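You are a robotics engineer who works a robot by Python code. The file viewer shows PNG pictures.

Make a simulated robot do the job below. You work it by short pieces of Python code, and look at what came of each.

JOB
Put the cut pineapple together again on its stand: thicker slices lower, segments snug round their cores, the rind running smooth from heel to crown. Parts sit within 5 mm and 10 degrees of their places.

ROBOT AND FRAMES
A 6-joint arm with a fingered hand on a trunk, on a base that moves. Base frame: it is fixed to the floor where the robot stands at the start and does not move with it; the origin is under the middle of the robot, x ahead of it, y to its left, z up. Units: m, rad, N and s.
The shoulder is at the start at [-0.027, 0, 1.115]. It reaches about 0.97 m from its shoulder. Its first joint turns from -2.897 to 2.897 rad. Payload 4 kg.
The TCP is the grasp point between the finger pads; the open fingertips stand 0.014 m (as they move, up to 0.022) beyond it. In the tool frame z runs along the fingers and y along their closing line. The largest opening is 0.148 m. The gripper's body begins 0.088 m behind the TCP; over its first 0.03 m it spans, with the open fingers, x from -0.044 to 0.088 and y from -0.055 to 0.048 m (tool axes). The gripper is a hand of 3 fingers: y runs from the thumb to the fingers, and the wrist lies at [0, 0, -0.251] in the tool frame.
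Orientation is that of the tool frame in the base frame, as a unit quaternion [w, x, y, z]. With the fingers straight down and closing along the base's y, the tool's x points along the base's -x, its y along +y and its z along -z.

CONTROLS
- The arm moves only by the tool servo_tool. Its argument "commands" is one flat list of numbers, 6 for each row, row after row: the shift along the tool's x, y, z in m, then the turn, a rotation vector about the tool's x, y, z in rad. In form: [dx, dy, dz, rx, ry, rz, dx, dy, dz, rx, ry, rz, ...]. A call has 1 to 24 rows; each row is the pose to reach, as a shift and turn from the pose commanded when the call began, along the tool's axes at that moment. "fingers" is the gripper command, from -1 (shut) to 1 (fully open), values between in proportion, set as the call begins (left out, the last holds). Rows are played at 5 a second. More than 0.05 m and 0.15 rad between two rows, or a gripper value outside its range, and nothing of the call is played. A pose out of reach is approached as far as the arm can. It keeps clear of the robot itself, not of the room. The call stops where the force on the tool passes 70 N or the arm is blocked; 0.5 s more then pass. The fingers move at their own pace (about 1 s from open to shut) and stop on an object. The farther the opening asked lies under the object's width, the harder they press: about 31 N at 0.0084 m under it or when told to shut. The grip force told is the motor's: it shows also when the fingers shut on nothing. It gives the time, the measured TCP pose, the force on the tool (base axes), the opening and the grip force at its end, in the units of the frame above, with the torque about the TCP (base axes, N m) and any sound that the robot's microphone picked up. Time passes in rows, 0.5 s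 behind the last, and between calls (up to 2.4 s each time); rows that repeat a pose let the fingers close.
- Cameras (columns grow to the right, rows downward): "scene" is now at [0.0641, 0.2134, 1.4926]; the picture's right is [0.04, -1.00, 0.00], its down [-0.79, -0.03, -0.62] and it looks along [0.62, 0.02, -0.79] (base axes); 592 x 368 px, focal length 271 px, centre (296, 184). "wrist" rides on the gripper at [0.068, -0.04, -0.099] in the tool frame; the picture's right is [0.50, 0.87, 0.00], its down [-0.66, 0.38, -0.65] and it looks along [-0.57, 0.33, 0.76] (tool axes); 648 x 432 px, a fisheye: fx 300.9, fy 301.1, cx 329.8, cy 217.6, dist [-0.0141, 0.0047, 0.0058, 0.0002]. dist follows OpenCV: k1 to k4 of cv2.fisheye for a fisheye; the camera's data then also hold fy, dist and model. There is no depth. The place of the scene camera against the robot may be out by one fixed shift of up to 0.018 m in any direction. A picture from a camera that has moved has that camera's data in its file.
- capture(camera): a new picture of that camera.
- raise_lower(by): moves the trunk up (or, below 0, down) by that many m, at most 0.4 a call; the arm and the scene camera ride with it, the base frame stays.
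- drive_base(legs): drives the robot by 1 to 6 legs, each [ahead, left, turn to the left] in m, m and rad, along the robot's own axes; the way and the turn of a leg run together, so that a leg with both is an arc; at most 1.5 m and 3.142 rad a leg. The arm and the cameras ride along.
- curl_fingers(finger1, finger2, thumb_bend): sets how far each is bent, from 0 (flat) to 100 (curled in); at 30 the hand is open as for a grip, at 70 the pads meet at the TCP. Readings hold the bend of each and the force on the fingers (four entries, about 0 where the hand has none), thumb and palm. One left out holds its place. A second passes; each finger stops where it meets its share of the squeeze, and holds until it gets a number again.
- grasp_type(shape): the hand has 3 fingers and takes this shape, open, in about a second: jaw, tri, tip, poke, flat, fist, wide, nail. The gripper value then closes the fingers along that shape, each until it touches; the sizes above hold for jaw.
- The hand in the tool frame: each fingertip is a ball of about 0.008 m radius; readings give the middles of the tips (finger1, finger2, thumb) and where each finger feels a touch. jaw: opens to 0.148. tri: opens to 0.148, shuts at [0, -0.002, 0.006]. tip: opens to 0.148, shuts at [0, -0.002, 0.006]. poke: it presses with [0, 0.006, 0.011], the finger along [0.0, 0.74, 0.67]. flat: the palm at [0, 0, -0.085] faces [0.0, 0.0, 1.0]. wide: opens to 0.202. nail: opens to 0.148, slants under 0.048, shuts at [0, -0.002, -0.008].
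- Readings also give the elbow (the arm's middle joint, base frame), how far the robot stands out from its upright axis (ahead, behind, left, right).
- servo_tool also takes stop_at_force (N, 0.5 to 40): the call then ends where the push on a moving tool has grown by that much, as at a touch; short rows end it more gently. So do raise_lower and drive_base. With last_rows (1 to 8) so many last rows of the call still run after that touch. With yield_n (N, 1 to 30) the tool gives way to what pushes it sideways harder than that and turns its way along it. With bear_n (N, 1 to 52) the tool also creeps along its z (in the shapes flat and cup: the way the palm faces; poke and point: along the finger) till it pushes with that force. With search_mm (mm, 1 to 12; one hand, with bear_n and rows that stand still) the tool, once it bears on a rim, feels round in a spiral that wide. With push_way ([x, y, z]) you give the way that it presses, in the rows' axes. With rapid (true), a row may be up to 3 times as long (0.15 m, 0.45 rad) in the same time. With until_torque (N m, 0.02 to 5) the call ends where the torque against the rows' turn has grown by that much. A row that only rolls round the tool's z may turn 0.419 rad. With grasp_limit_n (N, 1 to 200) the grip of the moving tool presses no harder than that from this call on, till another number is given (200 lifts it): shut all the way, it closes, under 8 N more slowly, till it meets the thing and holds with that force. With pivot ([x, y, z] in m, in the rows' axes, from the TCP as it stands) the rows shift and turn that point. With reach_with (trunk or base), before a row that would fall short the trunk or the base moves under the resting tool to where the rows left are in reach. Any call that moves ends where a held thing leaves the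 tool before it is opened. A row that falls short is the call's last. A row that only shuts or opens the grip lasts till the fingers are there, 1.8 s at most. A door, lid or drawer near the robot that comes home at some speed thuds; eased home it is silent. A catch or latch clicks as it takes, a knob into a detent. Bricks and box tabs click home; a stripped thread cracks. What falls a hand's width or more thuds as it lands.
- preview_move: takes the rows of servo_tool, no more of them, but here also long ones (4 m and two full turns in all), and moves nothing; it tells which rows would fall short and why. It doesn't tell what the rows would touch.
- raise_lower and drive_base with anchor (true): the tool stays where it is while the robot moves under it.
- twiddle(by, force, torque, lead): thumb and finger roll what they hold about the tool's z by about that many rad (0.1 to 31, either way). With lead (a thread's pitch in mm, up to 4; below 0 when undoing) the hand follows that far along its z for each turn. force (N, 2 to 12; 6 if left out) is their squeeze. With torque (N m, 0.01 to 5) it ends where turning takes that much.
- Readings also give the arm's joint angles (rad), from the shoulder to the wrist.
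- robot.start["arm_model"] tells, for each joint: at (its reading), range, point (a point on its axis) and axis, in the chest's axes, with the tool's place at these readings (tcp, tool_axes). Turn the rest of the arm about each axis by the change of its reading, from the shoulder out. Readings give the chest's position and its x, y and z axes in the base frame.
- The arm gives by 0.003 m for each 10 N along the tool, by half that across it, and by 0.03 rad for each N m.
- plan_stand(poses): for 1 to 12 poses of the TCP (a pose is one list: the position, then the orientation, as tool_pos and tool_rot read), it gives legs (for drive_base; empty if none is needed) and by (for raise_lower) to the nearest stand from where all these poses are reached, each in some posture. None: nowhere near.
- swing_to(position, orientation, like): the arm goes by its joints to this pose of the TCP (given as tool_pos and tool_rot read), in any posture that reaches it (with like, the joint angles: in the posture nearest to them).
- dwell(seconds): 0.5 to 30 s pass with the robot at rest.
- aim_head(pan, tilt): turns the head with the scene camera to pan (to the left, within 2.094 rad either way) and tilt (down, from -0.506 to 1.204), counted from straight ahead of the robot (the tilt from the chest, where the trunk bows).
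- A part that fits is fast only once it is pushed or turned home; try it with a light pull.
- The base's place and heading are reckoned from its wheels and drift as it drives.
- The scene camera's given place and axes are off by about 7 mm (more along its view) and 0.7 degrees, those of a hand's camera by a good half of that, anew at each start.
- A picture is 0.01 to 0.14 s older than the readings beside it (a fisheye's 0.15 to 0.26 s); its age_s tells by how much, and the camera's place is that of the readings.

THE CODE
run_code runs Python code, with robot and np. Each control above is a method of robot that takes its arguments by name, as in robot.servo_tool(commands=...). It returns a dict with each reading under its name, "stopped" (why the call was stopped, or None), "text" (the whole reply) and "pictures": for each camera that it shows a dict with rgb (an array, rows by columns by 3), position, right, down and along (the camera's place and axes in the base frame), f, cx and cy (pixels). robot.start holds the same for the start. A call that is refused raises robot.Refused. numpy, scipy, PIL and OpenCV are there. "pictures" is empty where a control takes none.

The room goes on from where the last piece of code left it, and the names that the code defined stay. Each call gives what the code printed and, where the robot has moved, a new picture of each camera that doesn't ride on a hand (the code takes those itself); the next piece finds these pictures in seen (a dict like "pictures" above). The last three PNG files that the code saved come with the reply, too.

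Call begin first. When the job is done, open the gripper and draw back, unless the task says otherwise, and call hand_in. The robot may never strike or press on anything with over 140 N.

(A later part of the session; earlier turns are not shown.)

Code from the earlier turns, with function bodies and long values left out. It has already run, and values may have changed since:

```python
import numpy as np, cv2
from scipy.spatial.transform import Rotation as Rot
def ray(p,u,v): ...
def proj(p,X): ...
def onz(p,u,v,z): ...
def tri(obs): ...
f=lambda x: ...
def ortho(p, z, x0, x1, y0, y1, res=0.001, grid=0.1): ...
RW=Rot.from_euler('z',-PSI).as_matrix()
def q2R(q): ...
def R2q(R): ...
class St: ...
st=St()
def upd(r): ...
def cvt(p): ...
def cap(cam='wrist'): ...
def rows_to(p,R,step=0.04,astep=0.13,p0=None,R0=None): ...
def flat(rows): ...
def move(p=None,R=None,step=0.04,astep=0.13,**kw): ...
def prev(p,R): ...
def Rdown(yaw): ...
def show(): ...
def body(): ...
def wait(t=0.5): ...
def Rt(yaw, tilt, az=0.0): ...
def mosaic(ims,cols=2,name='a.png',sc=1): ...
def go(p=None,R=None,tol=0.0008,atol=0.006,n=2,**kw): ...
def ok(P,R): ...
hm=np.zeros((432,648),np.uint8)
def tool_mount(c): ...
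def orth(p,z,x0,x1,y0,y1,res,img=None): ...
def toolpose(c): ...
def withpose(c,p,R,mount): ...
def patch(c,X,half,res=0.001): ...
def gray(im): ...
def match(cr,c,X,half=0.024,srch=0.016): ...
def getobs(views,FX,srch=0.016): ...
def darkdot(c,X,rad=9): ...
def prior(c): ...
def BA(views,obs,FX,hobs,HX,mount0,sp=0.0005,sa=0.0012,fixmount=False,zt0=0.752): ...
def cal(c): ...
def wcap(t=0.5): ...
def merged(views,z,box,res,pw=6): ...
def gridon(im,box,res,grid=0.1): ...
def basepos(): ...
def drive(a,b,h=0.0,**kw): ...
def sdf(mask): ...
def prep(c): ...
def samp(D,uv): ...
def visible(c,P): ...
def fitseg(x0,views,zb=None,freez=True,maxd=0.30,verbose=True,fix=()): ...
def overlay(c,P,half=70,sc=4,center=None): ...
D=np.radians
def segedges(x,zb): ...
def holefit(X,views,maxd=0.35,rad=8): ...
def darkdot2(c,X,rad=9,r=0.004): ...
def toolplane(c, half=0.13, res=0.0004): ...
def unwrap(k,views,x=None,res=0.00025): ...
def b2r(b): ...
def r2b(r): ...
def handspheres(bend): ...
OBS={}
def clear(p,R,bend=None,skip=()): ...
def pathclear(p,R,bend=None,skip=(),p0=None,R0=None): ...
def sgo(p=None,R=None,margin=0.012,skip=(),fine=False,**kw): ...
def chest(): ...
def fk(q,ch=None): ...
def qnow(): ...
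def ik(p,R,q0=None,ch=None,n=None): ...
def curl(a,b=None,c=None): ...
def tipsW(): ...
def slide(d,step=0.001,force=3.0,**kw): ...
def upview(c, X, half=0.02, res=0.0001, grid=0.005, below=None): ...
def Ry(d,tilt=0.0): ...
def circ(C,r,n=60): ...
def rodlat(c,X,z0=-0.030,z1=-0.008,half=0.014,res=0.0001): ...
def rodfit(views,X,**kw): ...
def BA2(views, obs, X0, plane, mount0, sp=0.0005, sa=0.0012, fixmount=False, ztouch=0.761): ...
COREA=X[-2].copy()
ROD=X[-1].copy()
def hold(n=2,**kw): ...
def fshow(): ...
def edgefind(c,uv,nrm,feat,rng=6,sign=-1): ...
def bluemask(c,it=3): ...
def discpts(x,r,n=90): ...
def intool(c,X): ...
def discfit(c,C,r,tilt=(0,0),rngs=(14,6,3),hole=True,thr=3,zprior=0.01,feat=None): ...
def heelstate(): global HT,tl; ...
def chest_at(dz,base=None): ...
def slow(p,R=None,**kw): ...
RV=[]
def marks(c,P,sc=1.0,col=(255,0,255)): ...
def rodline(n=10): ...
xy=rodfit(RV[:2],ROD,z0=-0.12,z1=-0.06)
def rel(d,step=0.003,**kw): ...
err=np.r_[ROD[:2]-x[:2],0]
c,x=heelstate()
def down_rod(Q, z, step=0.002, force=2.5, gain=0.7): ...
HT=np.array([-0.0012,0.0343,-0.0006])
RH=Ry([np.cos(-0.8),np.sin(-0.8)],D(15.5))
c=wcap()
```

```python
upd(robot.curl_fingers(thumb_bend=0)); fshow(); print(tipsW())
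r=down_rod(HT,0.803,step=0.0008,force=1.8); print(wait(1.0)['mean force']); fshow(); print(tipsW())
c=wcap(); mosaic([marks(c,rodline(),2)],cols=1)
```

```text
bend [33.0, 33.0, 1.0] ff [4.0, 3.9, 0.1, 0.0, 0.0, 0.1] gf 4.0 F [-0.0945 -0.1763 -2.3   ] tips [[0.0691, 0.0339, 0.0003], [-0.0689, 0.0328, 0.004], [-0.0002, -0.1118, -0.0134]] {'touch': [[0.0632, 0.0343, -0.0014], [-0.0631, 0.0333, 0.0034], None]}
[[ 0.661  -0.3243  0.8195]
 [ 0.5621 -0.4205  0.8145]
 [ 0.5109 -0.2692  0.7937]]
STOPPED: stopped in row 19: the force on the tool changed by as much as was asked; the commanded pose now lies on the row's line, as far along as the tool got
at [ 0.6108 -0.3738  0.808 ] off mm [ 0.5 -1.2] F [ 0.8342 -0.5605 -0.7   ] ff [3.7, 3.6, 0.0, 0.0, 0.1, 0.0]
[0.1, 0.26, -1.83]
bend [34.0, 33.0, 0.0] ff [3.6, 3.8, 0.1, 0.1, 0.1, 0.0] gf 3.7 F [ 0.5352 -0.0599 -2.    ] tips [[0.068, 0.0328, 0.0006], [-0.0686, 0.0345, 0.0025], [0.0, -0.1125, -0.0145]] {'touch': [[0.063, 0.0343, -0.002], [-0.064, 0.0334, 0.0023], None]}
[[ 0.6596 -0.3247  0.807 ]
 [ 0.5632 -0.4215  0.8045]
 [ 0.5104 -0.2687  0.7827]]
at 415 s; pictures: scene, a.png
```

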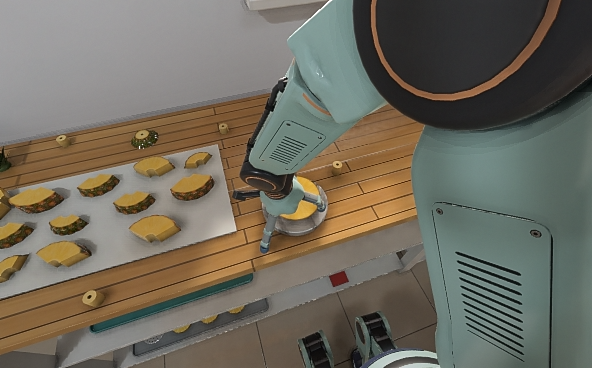

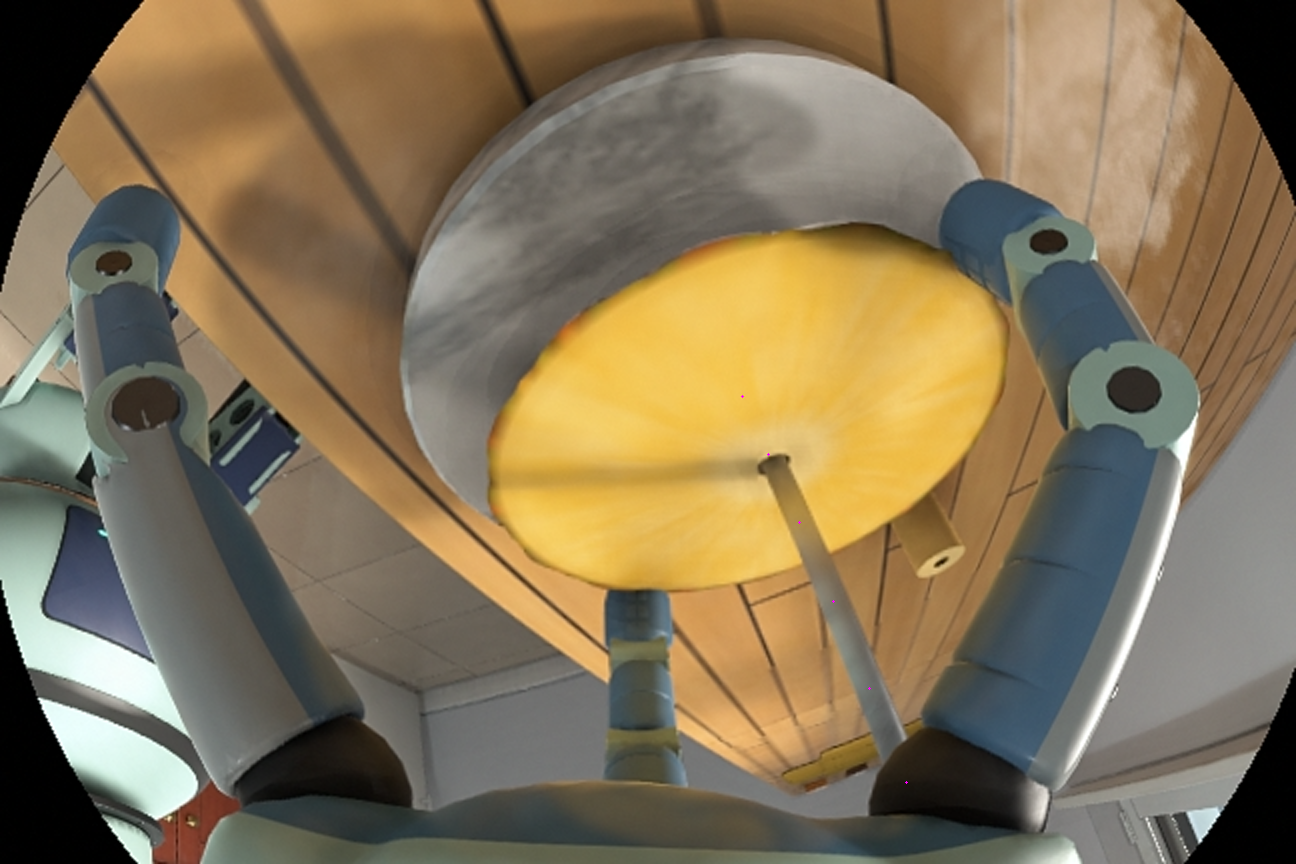

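```python
upd(robot.curl_fingers(finger1=20,finger2=20)); fshow()
back=-np.array([np.cos(-0.8),np.sin(-0.8),0])
move(st.p+[0,0,0.03]+back*0.004,step=0.006); 
sgo(st.p+[0,0,0.03]+back*0.02,margin=0.005,step=0.01)
c=wcap(); x,e,n=discfit(c,np.r_[ROD[:2],0.807],0.0628,hole=False); print(x,e,n)
im1=overlay(c,discpts(x,0.0628),150,2)
OBS['stack']=(ROD,0.065,0.808)
sgo(np.r_[st.p[:2],1.02]); upd(robot.grasp_type(shape='tri'))
sgo((0.69,-0.52,1.02),Rdown(-1.57))
CV=[]
for yaw in(-0.6,-2.4):
    sgo((0.686,-0.52,0.835),Rdown(yaw)); CV.append(wcap())
COREA,e=holefit(COREA,CV,0.3,12); print(COREA,e)
mosaic([im1]+[overlay(c,circ(COREA,0.013),60,5) for c in CV],cols=3)
```

```text
bend [26.0, 20.0, 0.0] ff [0.1, 0.1, 0.0, 0.1, 0.0, 0.0] gf 0.1 F [-0.4943 -0.0755  0.5   ] tips [[0.075, 0.0435, 0.0013], [-0.0811, 0.0457, 0.0], [0.0, -0.1125, -0.0145]] {}
[ 0.6107 -0.3697  0.8073 -0.0026 -0.0184] 0.2593245247195196 89
[ 0.6854 -0.5189  0.7954] [array([ 0.5, -0.4]), array([0.4, 0.4])]
at 430 s; pictures: scene, a.png
```

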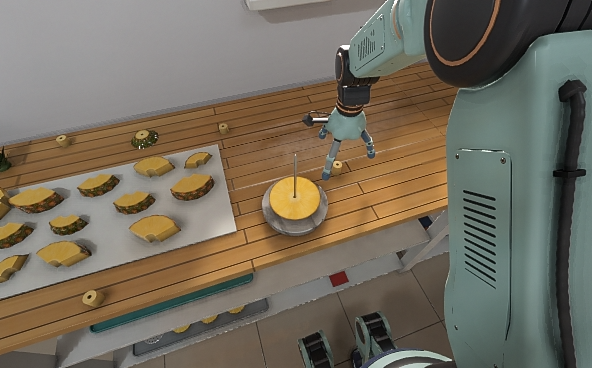

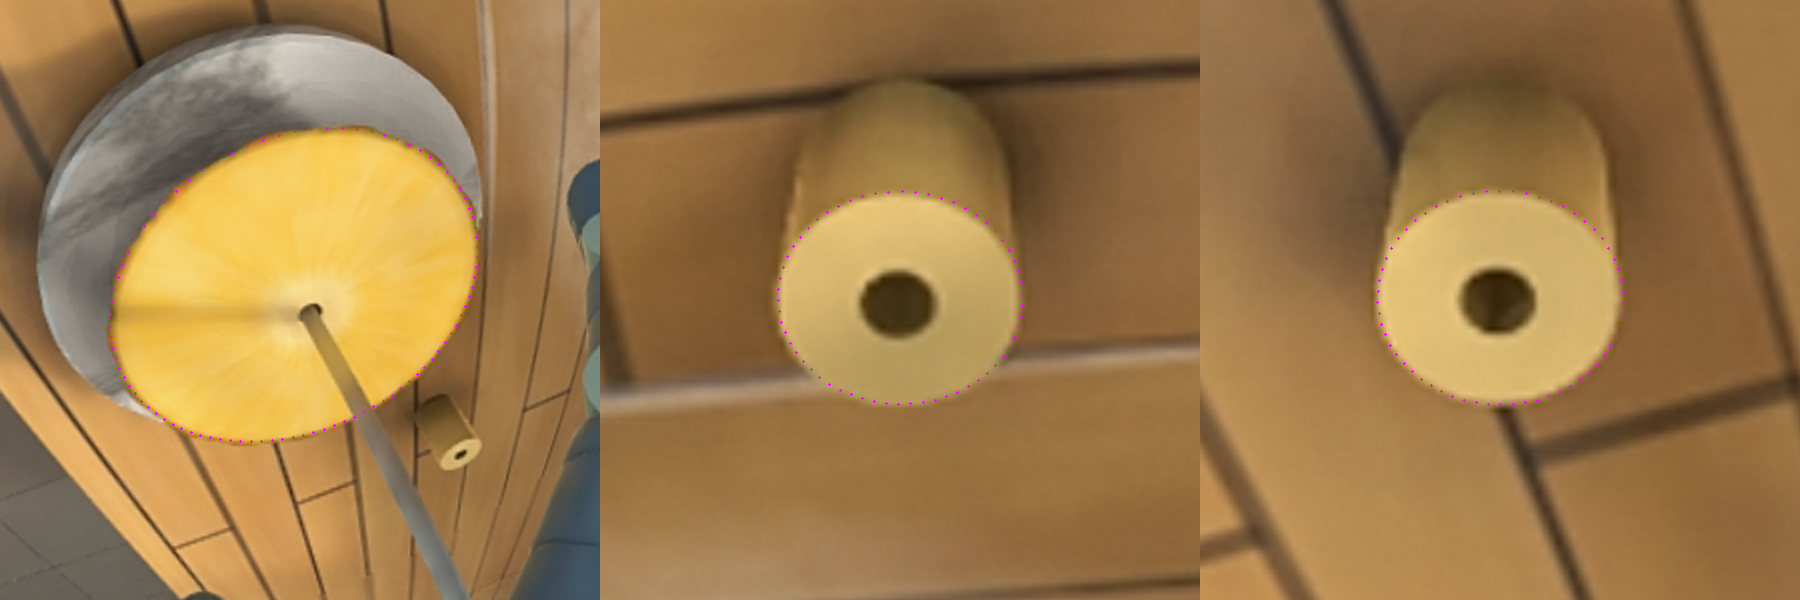

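```python
ZH=0.8073
curl(54,54,60); curl(54,54,60); fshow()
dC=np.array([np.cos(-1.1),np.sin(-1.1),0]); RC=Ry(dC)
PG=np.r_[COREA[:2]-dC[:2]*0.009,COREA[2]-0.009+0.006]
sgo(PG+[0,0,0.025],RC,fine=True,margin=0.004)
r=slide(PG-st.p,step=0.0015,force=2.5,grasp_limit_n=12); go(PG,RC); show()
c0=wcap(); print(intool(c0,onz(c0,*darkdot2(c0|{'hm':0*hm},COREA,12),COREA[2])))
curl(60,60,66); fshow()
curl(70,70,76); fshow()
c1=wcap()
move(st.p+[0,0,0.02],step=0.005); c2=wcap(); fshow()
mosaic([overlay(c,COREA[None],100,3,center=np.array([340.,200])) for c in(c0,c1,c2)],cols=3)
```

```text
bend [54.0, 54.0, 60.0] ff [0.0, 0.1, 0.0, 0.1, 0.0, 0.0] gf 0.0 F [-0.3053  0.2771  0.5   ] tips [[0.033, 0.0187, 0.0058], [-0.0316, 0.0188, 0.007], [-0.0001, -0.026, 0.0065]] {}
p [ 0.6801 -0.5099  0.7925] z-axis [-0.004  -0.0019 -1.    ] y-axis [ 0.449  -0.8935 -0.0001] F [ 0.7714  0.3808 -0.3   ] w 0.0406 gf 0.0 bend [54.0, 54.0, 60.0] q [0.12, 0.51, 0.0, 1.726, 0.033, 0.717, 0.956]
[ 0.0001  0.0104 -0.0019]
bend [60.0, 60.0, 66.0] ff [0.0, 0.1, 0.1, 0.0, 0.1, 0.1] gf 0.1 F [-0.5288  0.2834  0.6   ] tips [[0.0247, 0.0136, 0.0061], [-0.0227, 0.0135, 0.0062], [-0.0001, -0.0149, 0.0062]] {}
bend [66.0, 66.0, 77.0] ff [0.0, 0.0, 0.1, 0.1, 0.0, 0.0] gf 0.0 F [ 0.6642 -0.2425 -0.3   ] tips [[0.0125, 0.0069, 0.0075], [-0.011, 0.0065, 0.008], [0.0002, 0.0025, -0.0012]] {}
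bend [67.0, 67.0, 75.0] ff [0.0, 0.1, 0.0, 0.0, 0.0, 0.1] gf 0.0 F [0.4534 0.2108 0.1   ] tips [[0.0114, 0.0061, 0.0077], [-0.0109, 0.0059, 0.0077], [0.0003, 0.0025, 0.0002]] {}
at 445 s; pictures: scene, a.png
```

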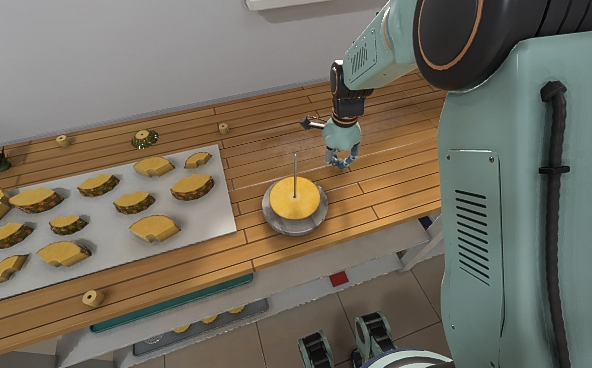

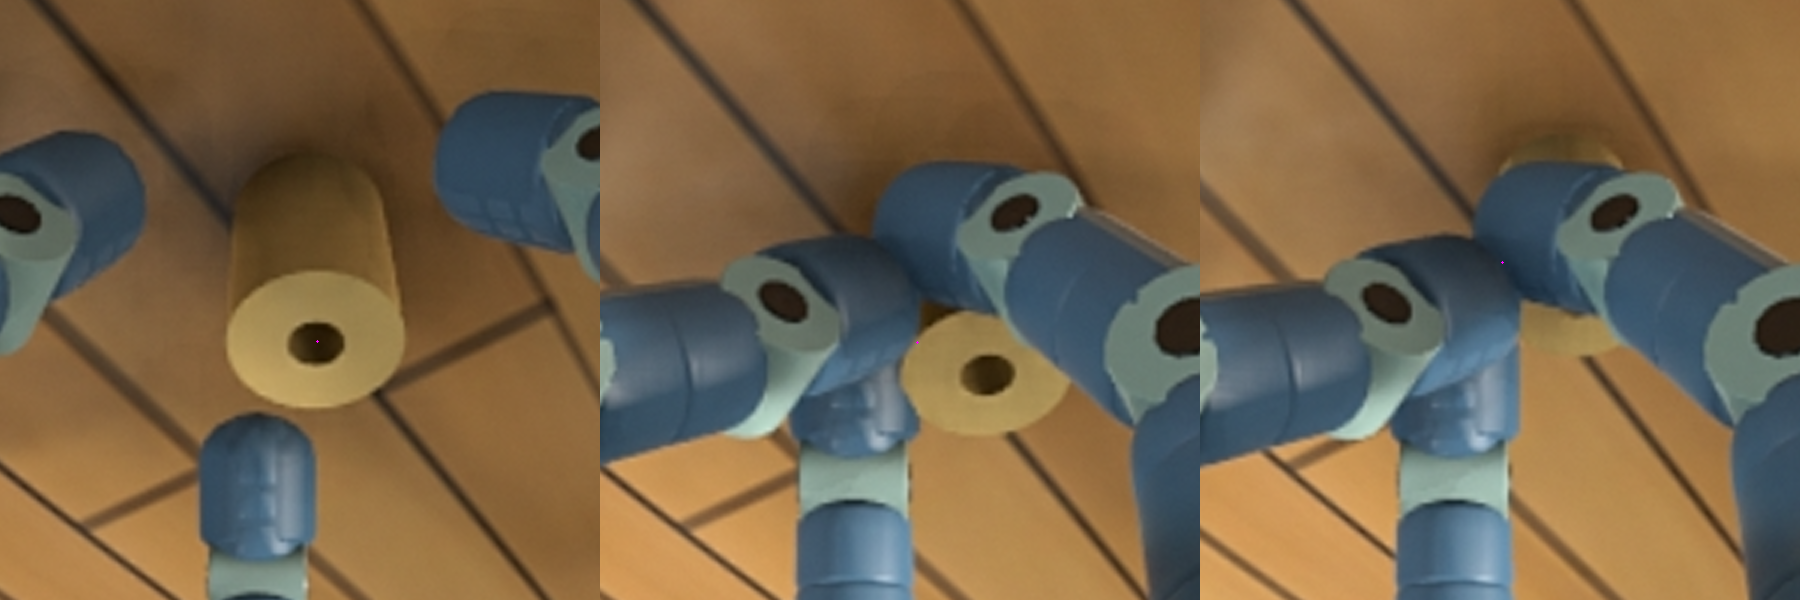

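```python
curl(54,54,45); curl(54,54,45)
nohm={'hm':0*hm}
def holeat(c,X,rad=14):
    uv=darkdot2(c|nohm,X,rad); return onz(c,*uv,X[2])
c=wcap(); COREA=holeat(c,COREA+dC*0.015,20); print(COREA)
OBS['coreA']=(COREA,.013,.7955)
PG=np.r_[COREA[:2]-dC[:2]*0.012,COREA[2]-0.010+0.006]
sgo(np.r_[PG[:2],st.p[2]],RC,fine=True,margin=0.002); c=wcap(); COREA=holeat(c,COREA); print(COREA)
PG=np.r_[COREA[:2]-dC[:2]*0.012,COREA[2]-0.010+0.006]
r=slide(PG-st.p,step=0.0015,force=2.5); go(PG,RC)
c0=wcap(); print(intool(c0,holeat(c0,COREA)))
upd(robot.curl_fingers(finger1=59,finger2=59)); fshow()
upd(robot.curl_fingers(finger1=63,finger2=63)); fshow()
c1=wcap()
upd(robot.curl_fingers(finger1=68,finger2=68)); fshow()
c2=wcap()
mosaic([overlay(c,COREA[None],100,3,center=np.array([340.,200])) for c in(c0,c1,c2)],cols=3)
```

```text
[ 0.6922 -0.5316  0.7954]
[ 0.6921 -0.5301  0.7954]
[ 0.0006  0.0122 -0.0045]
bend [59.0, 59.0, 45.0] ff [0.0, 0.0, 0.0, 0.1, 0.1, 0.0] gf 0.2 F [-0.5824 -0.0282 -0.9   ] tips [[0.0252, 0.0141, 0.0062], [-0.0237, 0.0143, 0.0059], [-0.0005, -0.0543, 0.0053]] {}
bend [63.0, 63.0, 45.0] ff [4.1, 3.9, 0.0, 0.0, 0.0, 0.1] gf 4.5 F [-0.3117  0.0536  0.2   ] tips [[0.0195, 0.0086, 0.006], [-0.0175, 0.0103, 0.0058], [-0.0005, -0.0543, 0.0053]] {'touch': [[0.013, 0.0095, 0.0059], [-0.0128, 0.0101, 0.0057], None]}
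bend [62.0, 62.0, 45.0] ff [3.1, 2.8, 0.1, 0.0, 0.0, 0.0] gf 2.5 F [-0.4879  0.1481  2.8   ] tips [[0.0185, 0.0089, 0.0087], [-0.0189, 0.0089, 0.009], [-0.0005, -0.0543, 0.0053]] {'touch': [[0.0133, 0.0101, 0.0083], [-0.0139, 0.0108, 0.009], None]}
at 459 s; pictures: scene, a.png
```

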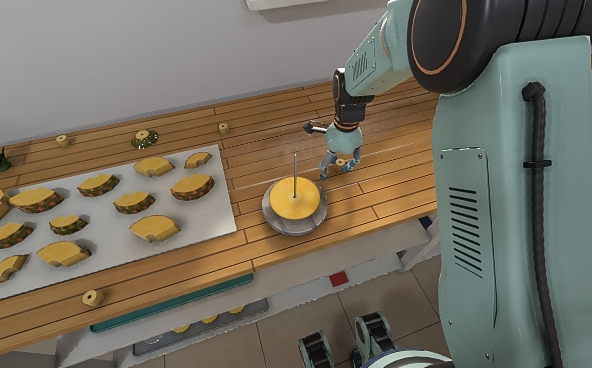

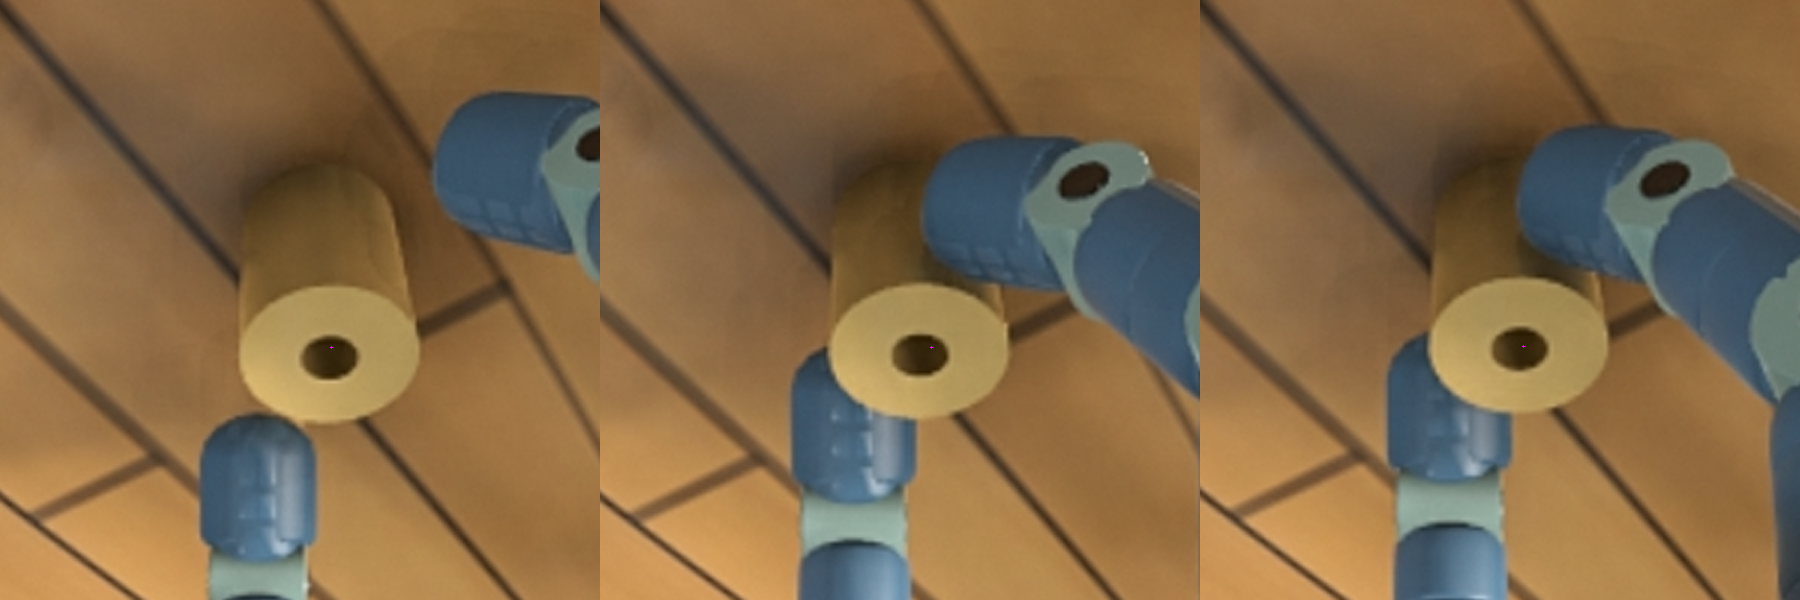

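```python
OBS.pop('coreA')
move(st.p+[0,0,0.02],step=0.005); c=wcap(); fshow()
def cylpts(x,r,h,n=48):
    a=np.linspace(0,2*np.pi,n,endpoint=False); Rm=Rot.from_rotvec([x[3],x[4],0]).as_matrix(); e=np.stack([np.cos(a),np.sin(a),0*a],-1)
    return np.r_[x[:3]+r*e@Rm.T,x[:3]+(r*e-[0,0,h])@Rm.T]
def corefit(c,C,r=0.013,tilt=(0,0),zprior=0.002):
    im=c['rgb'].astype(float)
    return discfit(c,C,r,tilt,rngs=(6,3,2),feat=im[...,0]*0.5+im[...,1]*0.5,thr=2,zprior=zprior)
C0=c['tp2']+c['tR2']@[0,0.0105,-0.002]; C0=holeat(c,C0)
x,e,n=corefit(c,C0); print(x,e,n,intool(c,x[:3]))
mosaic([overlay(c,cylpts(x,.013,.034),70,6),overlay(c,cylpts(np.r_[C0,0,0],.013,.034),70,6)])
```

```text
bend [62.0, 62.0, 45.0] ff [2.4, 2.5, 0.0, 0.0, 0.0, 0.0] gf 2.4 F [-0.2581  0.3652  0.    ] tips [[0.0185, 0.0089, 0.0087], [-0.0189, 0.0089, 0.009], [-0.0005, -0.0543, 0.0053]] {'touch': [[0.0122, 0.0104, 0.0086], [-0.0134, 0.011, 0.0094], None]}
[ 0.6897 -0.5318  0.8131 -0.0057 -0.0346] 0.20057083862431516 68 [-0.001   0.0115 -0.0009]
at 461 s; pictures: scene, a.png
```

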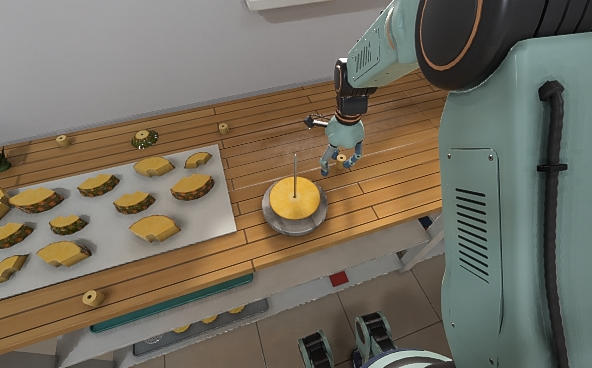

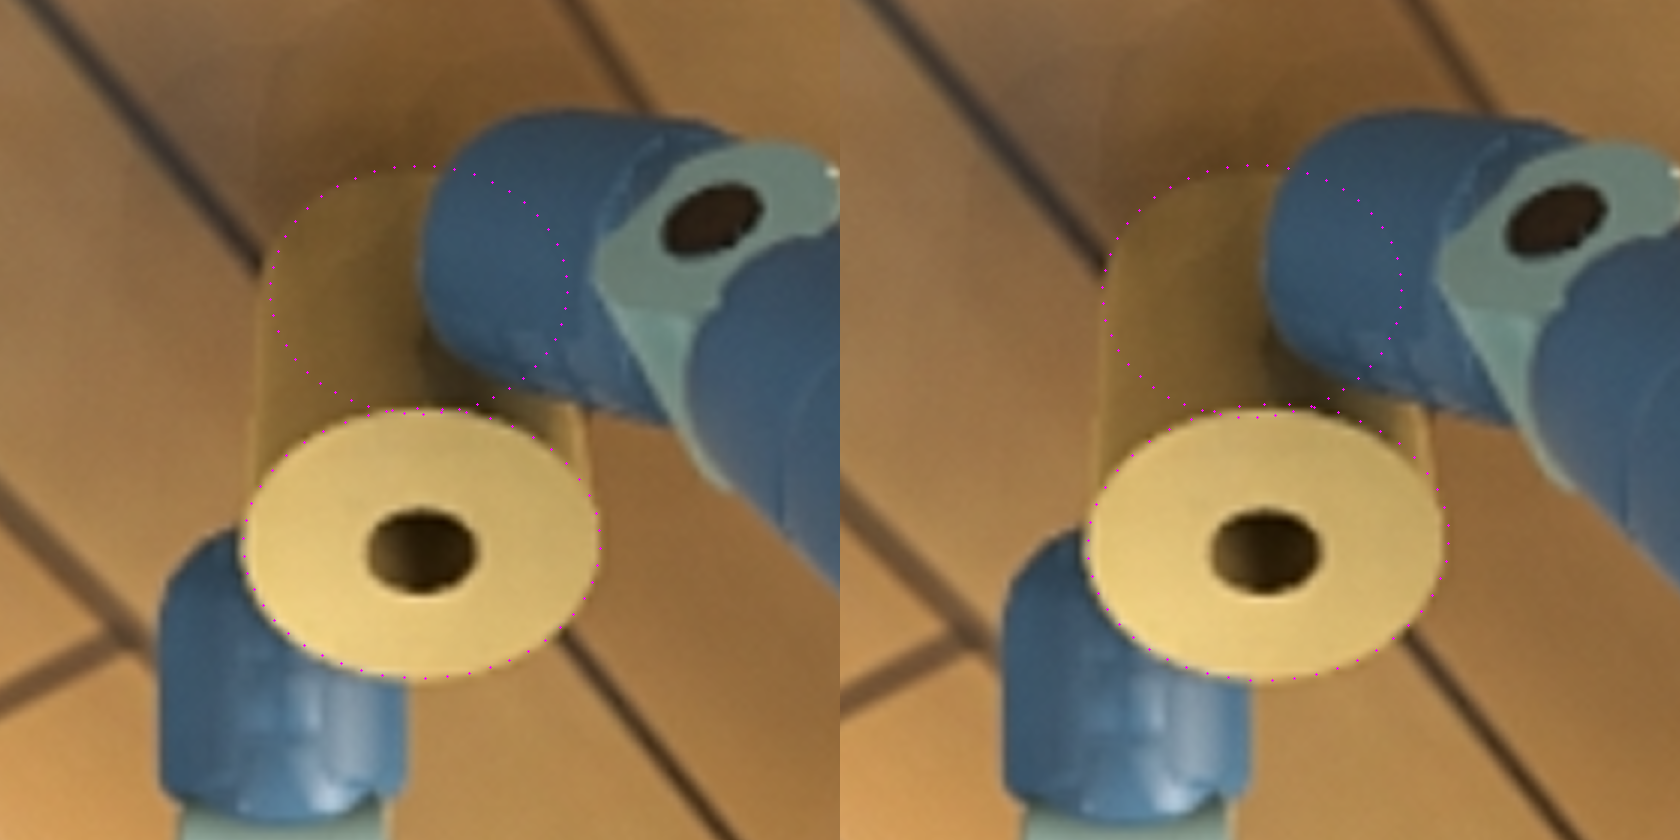

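```python
Q=intool(c,C0); print(Q)
slow(np.r_[st.p[:2],1.02])
RV=[]
def viewoff(R,lat,Q,z):
    # hole 'lat' to the side of the rod, across the camera's line of sight
    s_=R@np.array([0.5,0.866,0]); s_[2]=0; s_/=np.linalg.norm(s_)
    return np.r_[ROD[:2],z]+s_*lat-R@Q
for lat in(-0.03,0.035):
    slow(viewoff(RC,lat,Q,1.02),RC); RV.append(wcap())
xy=rodfit(RV,ROD,z0=-0.10,z1=-0.05); print(ROD)
mosaic([marks(c,rodline(),1.3) for c in RV],cols=2)
R30=Ry(dC,D(30)); PV=np.array([0,0.0105,0.009])
q,*o=ik(np.r_[ROD[:2],0.91]-R30@PV,R30); print(q,o,ik(np.r_[ROD[:2],0.83]-R30@PV,R30,q0=q))
for z in(0.9,0.86,0.832): 
    cl=clear(np.r_[ROD[:2],z]-R30@PV,R30,bend=[62,62,0]); print(z,{k:round(cl[k],4) for k in('rod','table','plate','stack')})
```

```text
[-0.      0.0111 -0.002 ]
rod [ 0.611  -0.3716] resid mm [ 0. -0.] score [8.1, 8.0] w [5.8, 5.9]
[ 0.6103 -0.3726  0.9646]
[-0.5065  0.1986  2.0143 -0.7907  0.9484  2.1318] [0.0, array([2.36, 1.56, 0.55, 2.07, 0.91, 0.87]), 0.94] (array([-0.4891,  0.3561,  2.0594, -0.9234,  0.8055,  2.32  ]), 0.0, array([2.36, 1.7 , 0.51, 1.94, 1.1 , 0.68]), 0.81)
0.9 {'rod': np.float64(0.0093), 'table': np.float64(0.0868), 'plate': np.float64(0.0737), 'stack': np.float64(0.0641)}
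0.86 {'rod': np.float64(0.0093), 'table': np.float64(0.0468), 'plate': np.float64(0.0407), 'stack': np.float64(0.0443)}
0.832 {'rod': np.float64(0.0093), 'table': np.float64(0.0188), 'plate': np.float64(0.027), 'stack': np.float64(0.019)}
at 473 s; pictures: scene, a.png
```

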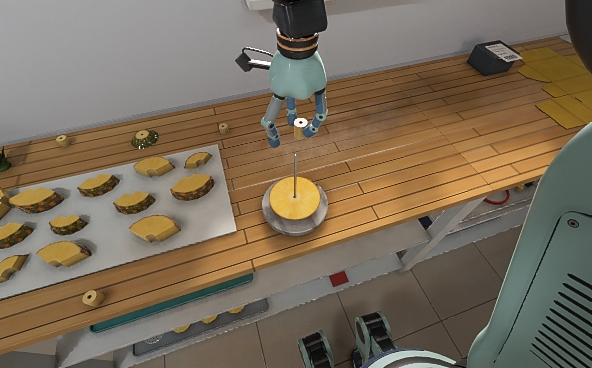

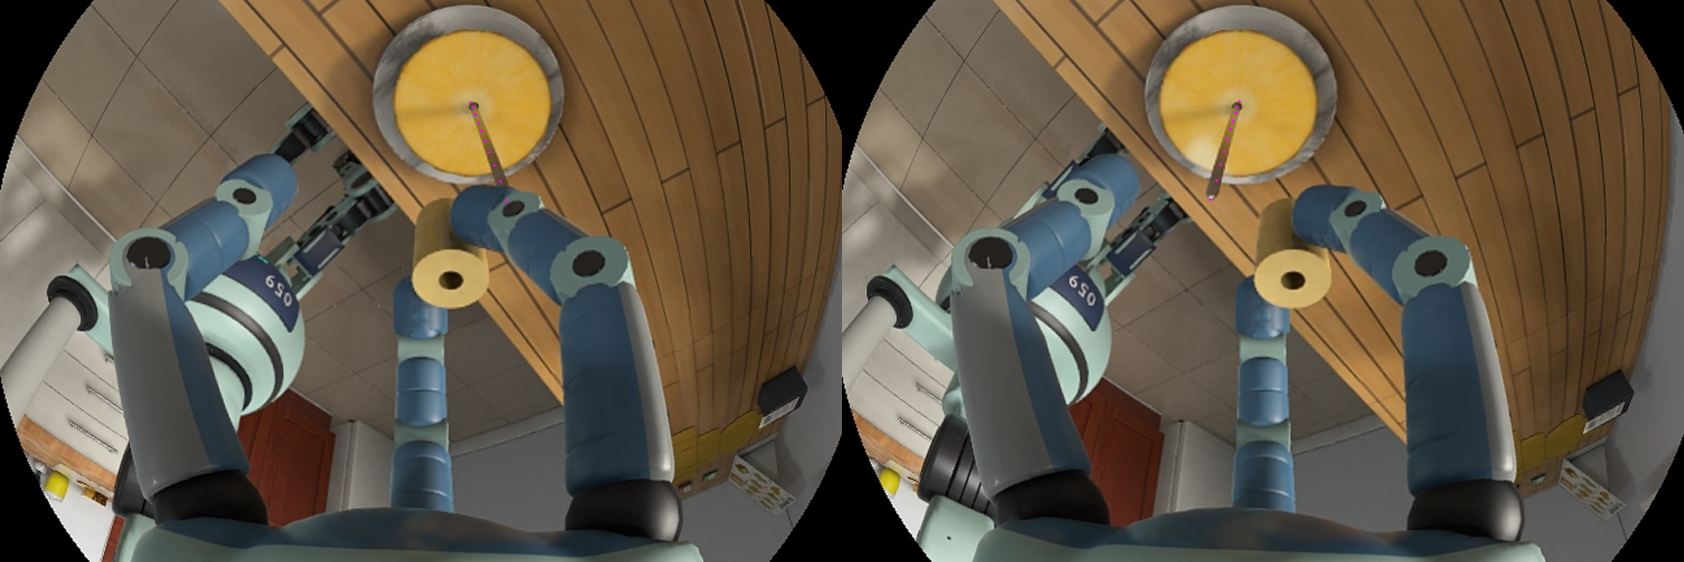

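```python
ROD[:2]=(ROD[:2]+xy)/2
def align(Q,z,R,n=2):
    go(np.r_[ROD[:2],z]-R@Q,R,step=0.008,astep=0.04)
    for i in range(n):
        c=wcap(); e=ROD[:2]-(c['tp2']+c['tR2']@Q)[:2]
        print('align err mm',(e*1000).round(1))
        if np.linalg.norm(e)<0.0009: break
        rel(np.r_[e*0.8,0])
    return c
c=align(Q,ROD[2]+0.034+0.006,RC)
print(intool(c,holeat(c,c['tp2']+c['tR2']@Q)))
r=slide([0,0,-0.018],step=0.001,force=2.0); c1=wcap(); fshow()
if not r['stopped']:
    r=down_rod(Q,0.955,step=0.0015,force=2.0)
if not r['stopped']:
    r=down_rod(Q,0.925,step=0.0015,force=2.0)
c2=wcap()
mosaic([overlay(k,rodline(),100,3,center=np.array([340.,200])) for k in(c,c1,c2)],cols=3)
```

```text
align err mm [ 0.1 -1.7]
align err mm [-0.1 -0.3]
[-0.      0.0113 -0.002 ]
bend [62.0, 62.0, 45.0] ff [2.5, 2.4, 0.1, 0.1, 0.1, 0.0] gf 2.7 F [ 0.6832  0.428  -0.1   ] tips [[0.0183, 0.0096, 0.0093], [-0.0189, 0.0089, 0.009], [-0.0005, -0.0543, 0.0053]] {'touch': [[0.0124, 0.011, 0.0087], [-0.0128, 0.0108, 0.0095], None]}
at [ 0.6104 -0.3726  0.9549] off mm [-0.2 -0.5] F [0.0945 0.1763 0.    ] ff [2.5, 2.5, 0.0, 0.0, 0.0, 0.0]
at [ 0.6097 -0.3711  0.9246] off mm [-0.9  1. ] F [-0.636  -0.3399  0.    ] ff [2.4, 2.5, 0.1, 0.0, 0.1, 0.0]
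at 491 s; pictures: scene, a.png
```

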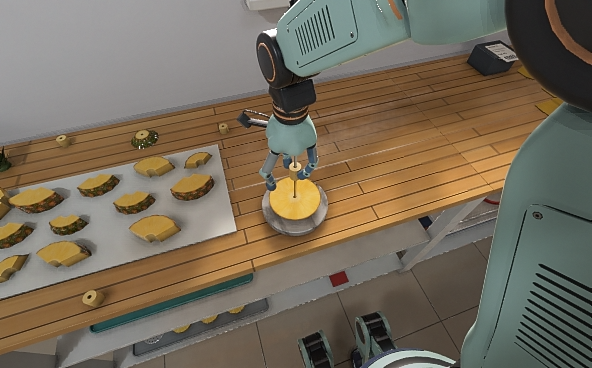

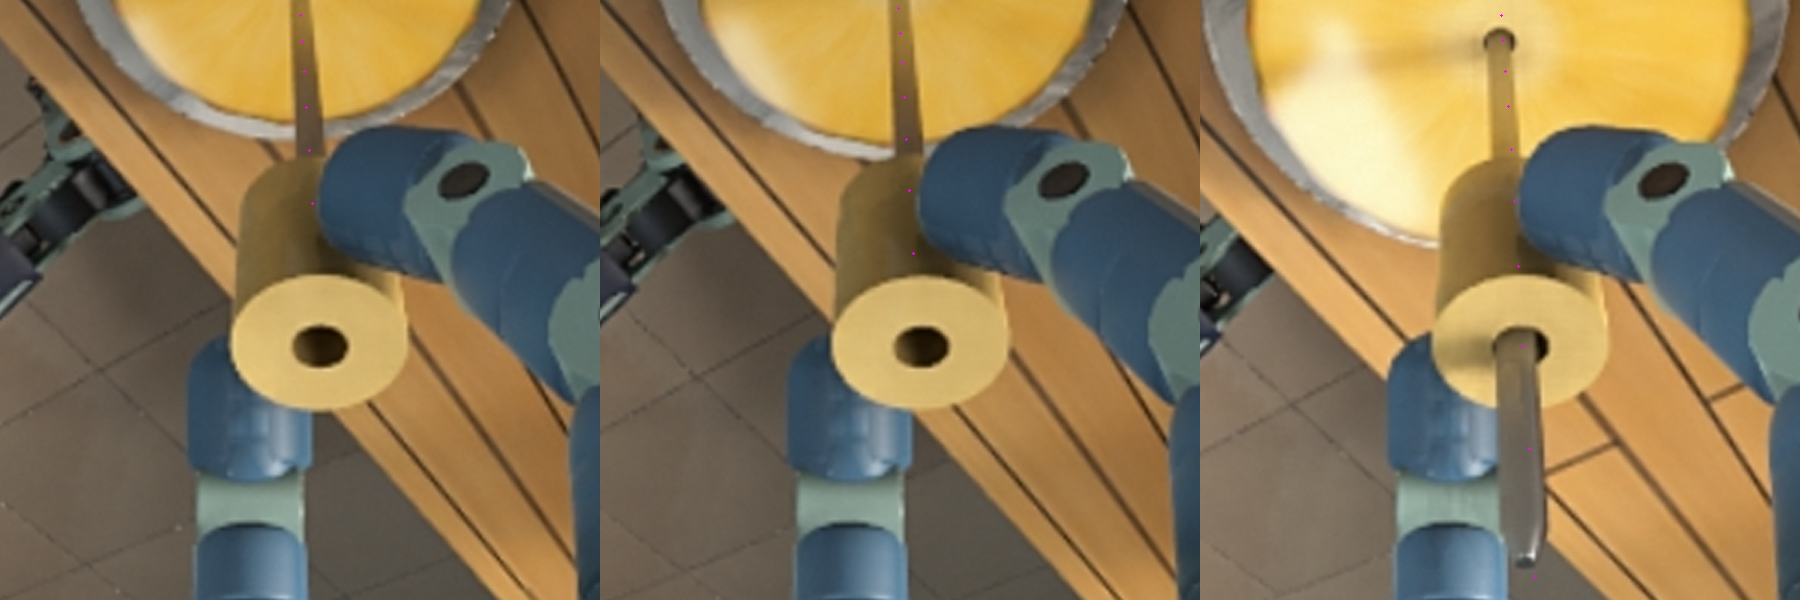

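```python
down_rod(Q,0.902,step=0.0015,force=2.0)
upd(robot.curl_fingers(thumb_bend=0)); upd(robot.curl_fingers(thumb_bend=0)); fshow()
def hinge(Rn,PV,n=12,force=2.5,center=True):
    w=Rot.from_matrix(st.R.T@Rn).as_rotvec(); cur=st.p+st.R@PV; d=st.R.T@np.r_[(ROD[:2]-cur[:2])*0.7*center,0]
    r=upd(robot.servo_tool(commands=flat([np.r_[d,w]*(i+1)/n for i in range(n)]),pivot=[float(v) for v in PV],stop_at_force=force))
    cur=st.p+st.R@PV; print('pivot at',cur,((cur[:2]-ROD[:2])*1000).round(1),'F',st.F,r['finger forces'][:3]); return r
for a in(8,16,23,29):
    r=hinge(Ry(dC,D(a)),PV)
    if r['stopped']: break
c=wcap(); fshow(); print(clear(st.p-[0,0,0.03],st.R)['rod'])
mosaic([marks(c,rodline(),2)],cols=1)
```

```text
at [ 0.611  -0.372   0.9042] off mm [0.4 0.1] F [-0.6106  0.5542 -1.3   ] ff [2.5, 2.4, 0.0, 0.0, 0.1, 0.0]
bend [61.0, 60.0, 34.0] ff [2.1, 2.2, 0.0, 0.0, 0.0, 0.0] gf 2.2 F [-0.3998  0.1008 -0.3   ] tips [[0.0178, 0.0085, 0.0123], [-0.0186, 0.0085, 0.0128], [-0.0004, -0.1024, -0.0066]] {'touch': [[0.012, 0.0116, 0.0115], [-0.0131, 0.0103, 0.0128], None]}
pivot at [ 0.6121 -0.3716  0.892 ] [1.5 0.5] F [ 0.1544  0.7115 -0.3   ] [2.3, 2.2, 0.0]
pivot at [ 0.6099 -0.3718  0.8909] [-0.7  0.3] F [0.4223 2.2697 0.2   ] [2.3, 1.2, 0.0]
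pivot at [ 0.6097 -0.373   0.8919] [-0.9 -0.9] F [-0.9188  2.3078  0.5   ] [2.3, 2.2, 0.0]
pivot at [ 0.611  -0.372   0.8912] [0.4 0.1] F [-0.9632  0.7431  0.3   ] [2.5, 2.5, 0.2]
bend [63.0, 63.0, 10.0] ff [2.4, 2.6, 0.0, 0.0, 0.1, 0.1] gf 2.9 F [-1.511  0.356 -0.1  ] tips [[0.0141, 0.005, 0.0128], [-0.0154, 0.0028, 0.0124], [0.0, -0.1201, -0.0196]] {'touch': [[0.0111, 0.0055, 0.0148], [-0.0122, 0.0039, 0.0127], None]}
0.00725538129561642
at 508 s; pictures: scene, a.png
```

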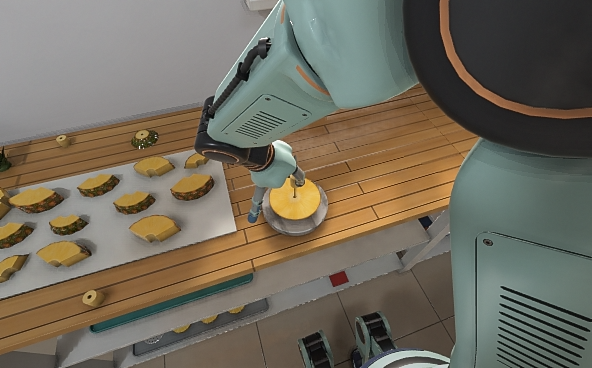

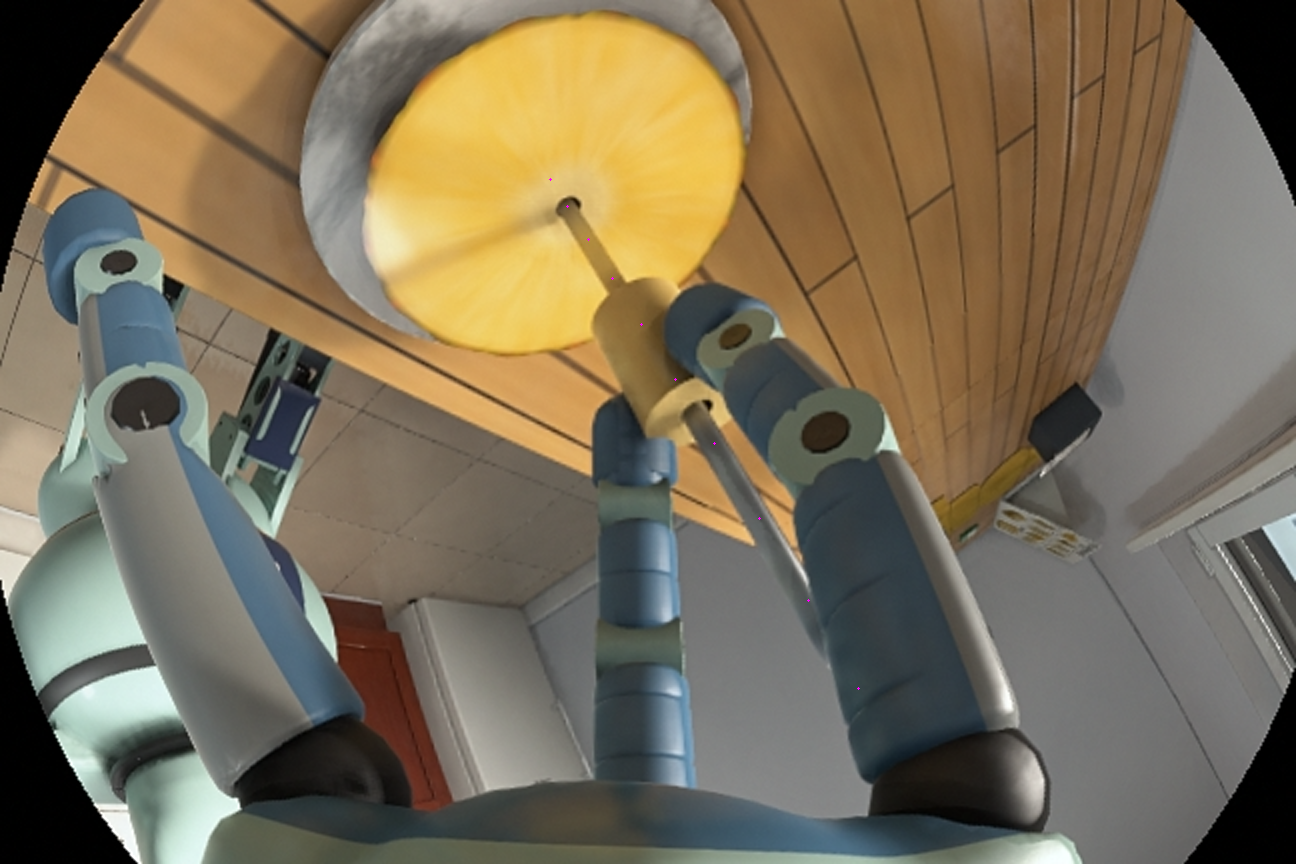

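```python
for z in(0.868,0.845,0.828):
    r=down_rod(PV,z,step=0.001,force=2.2)
    if r['stopped']: break
fshow(); c1=wcap()
upd(robot.curl_fingers(finger1=52,finger2=52)); fshow()
move(st.p+[0,0,0.02]-dC*0.01,step=0.005); sgo(st.p+[0,0,0.02]-dC*0.03,margin=0.005,step=0.01)
c2=wcap()
mosaic([marks(k,circ(np.r_[ROD[:2],ZH+0.034],0.013,20),1.4) for k in(c1,c2)],cols=2)
```

```text
at [ 0.6099 -0.3721  0.8687] off mm [-0.7  0. ] F [-1.5421  2.4149  0.1   ] ff [3.1, 2.4, 0.0, 0.1, 0.1, 0.1]
at [ 0.6122 -0.3714  0.8452] off mm [1.6 0.7] F [-0.7552  1.7663  0.4   ] ff [2.6, 2.8, 0.0, 0.0, 0.0, 0.0]
STOPPED: stopped in row 12: the force on the tool changed by as much as was asked; the commanded pose now lies on the row's line, as far along as the tool got
at [ 0.6111 -0.3718  0.8369] off mm [0.5 0.3] F [-0.5916  1.2247  0.8   ] ff [3.1, 2.6, 0.0, 0.0, 0.0, 0.0]
bend [63.0, 63.0, 11.0] ff [3.1, 2.6, 0.0, 0.0, 0.0, 0.0] gf 2.3 F [-0.5916  1.2247  0.8   ] tips [[0.0148, 0.0041, 0.0133], [-0.0154, 0.0028, 0.0124], [0.0, -0.1201, -0.0196]] {'touch': [[0.0117, 0.0041, 0.0138], [-0.0125, 0.0034, 0.0129], None]}
bend [56.0, 57.0, 11.0] ff [0.1, 0.1, 0.1, 0.0, 0.0, 0.0] gf 0.1 F [ 0.0127  0.447  -0.2   ] tips [[0.0251, 0.0133, 0.0142], [-0.0248, 0.0134, 0.0126], [0.0, -0.1201, -0.0196]] {}
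at 526 s; pictures: scene, a.png
```

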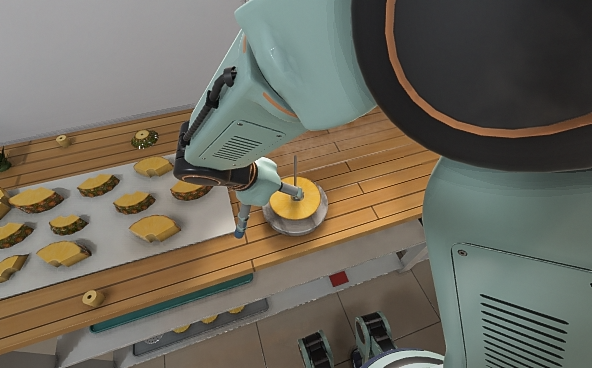

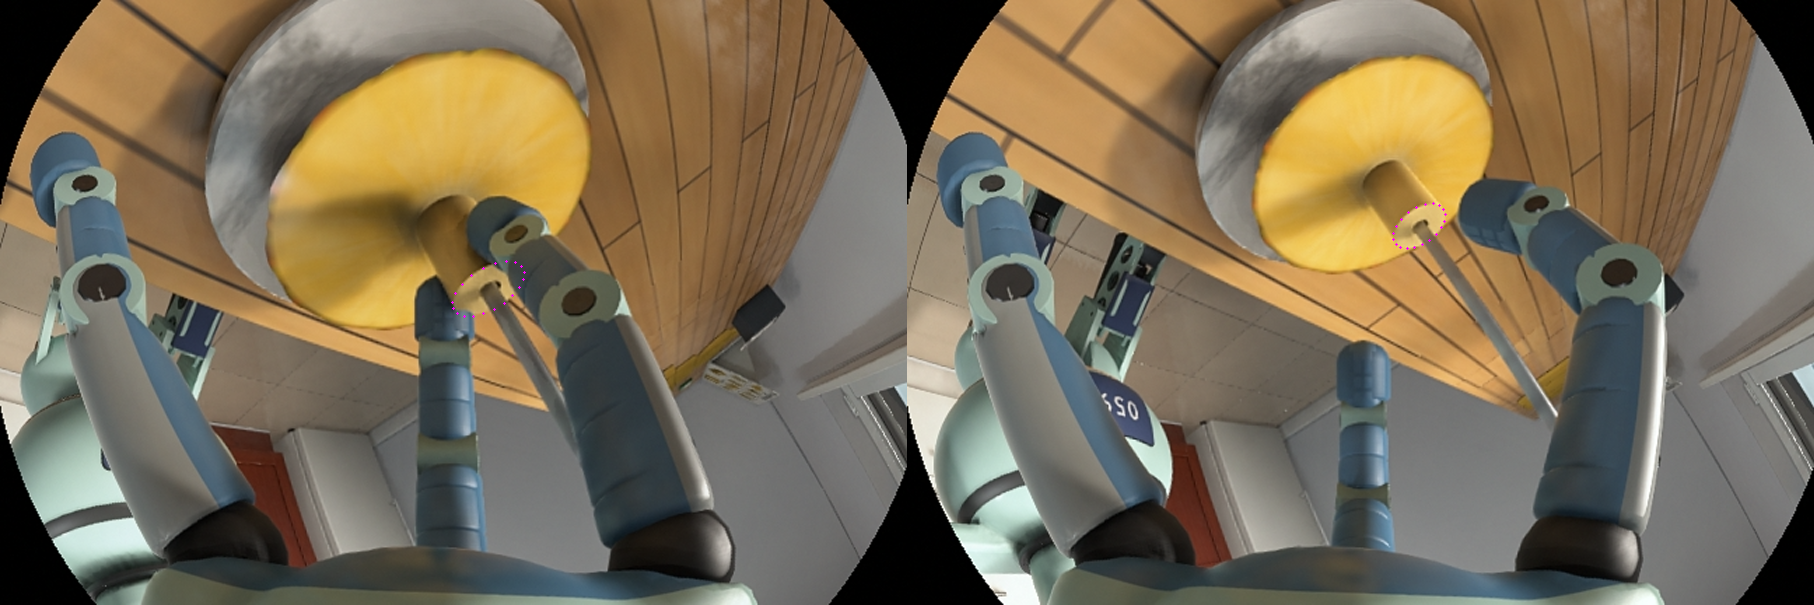

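```python
OBS['core']=(ROD,0.0135,ZH+0.034)
sgo(st.p+[0,0,0.03]-dC*0.02,margin=0.005); upd(robot.grasp_type(shape='tri'))
P,R=np.array([0.555,-0.235,0.835]),Rt(-1.1-0.52,0.45,-1.1)
print(ik(P,R),pathclear(P,R)); sgo(P,R,margin=0.006); cs=wcap()
def unwrap2(c,C,prof,res=0.00025):
    d=c['position']-C; a0=np.arctan2(d[1],d[0]); a=a0+np.radians(np.arange(-70,70,0.125))
    zz=np.arange(prof[-1][0],prof[0][0],-res); R=np.interp(zz,[p[0] for p in prof],[p[1] for p in prof])
    P=np.stack([C[0]+R[:,None]*np.cos(a),C[1]+R[:,None]*np.sin(a),zz[:,None]+0*a],-1)
    uv=proj(c,P).astype(np.float32); im=cv2.remap(c['rgb'],uv[...,0],uv[...,1],cv2.INTER_CUBIC)
    im=np.clip(255*(im/255*1.8)**0.8,0,255).astype(np.uint8); raw=im.copy()
    for g in range(-360,361,10):
        u=int(round((g-np.degrees(a[0]))/0.125))
        if 0<=u<im.shape[1]: cv2.line(im,(u,0),(u,6),(255,0,0),1); cv2.putText(im,str(g),(u-12,18),0,0.35,(0,0,255),1)
    return im,raw,a
im,raw,a=unwrap2(cs,ROD,[(ZH-0.025,0.045),(ZH,0.064),(ZH+0.006,0.064)])
mosaic([im,marks(cs,circ(np.r_[ROD[:2],ZH],.064),1.7)],cols=1)
```

```text
(array([-0.7533,  0.4114,  1.9566, -0.7353,  0.9179,  1.3388]), 0.0002, array([2.11, 1.65, 0.56, 2.11, 1.02, 0.84]), 0.92) ('table', np.float64(0.0423))
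at 531 s; pictures: scene, a.png
```

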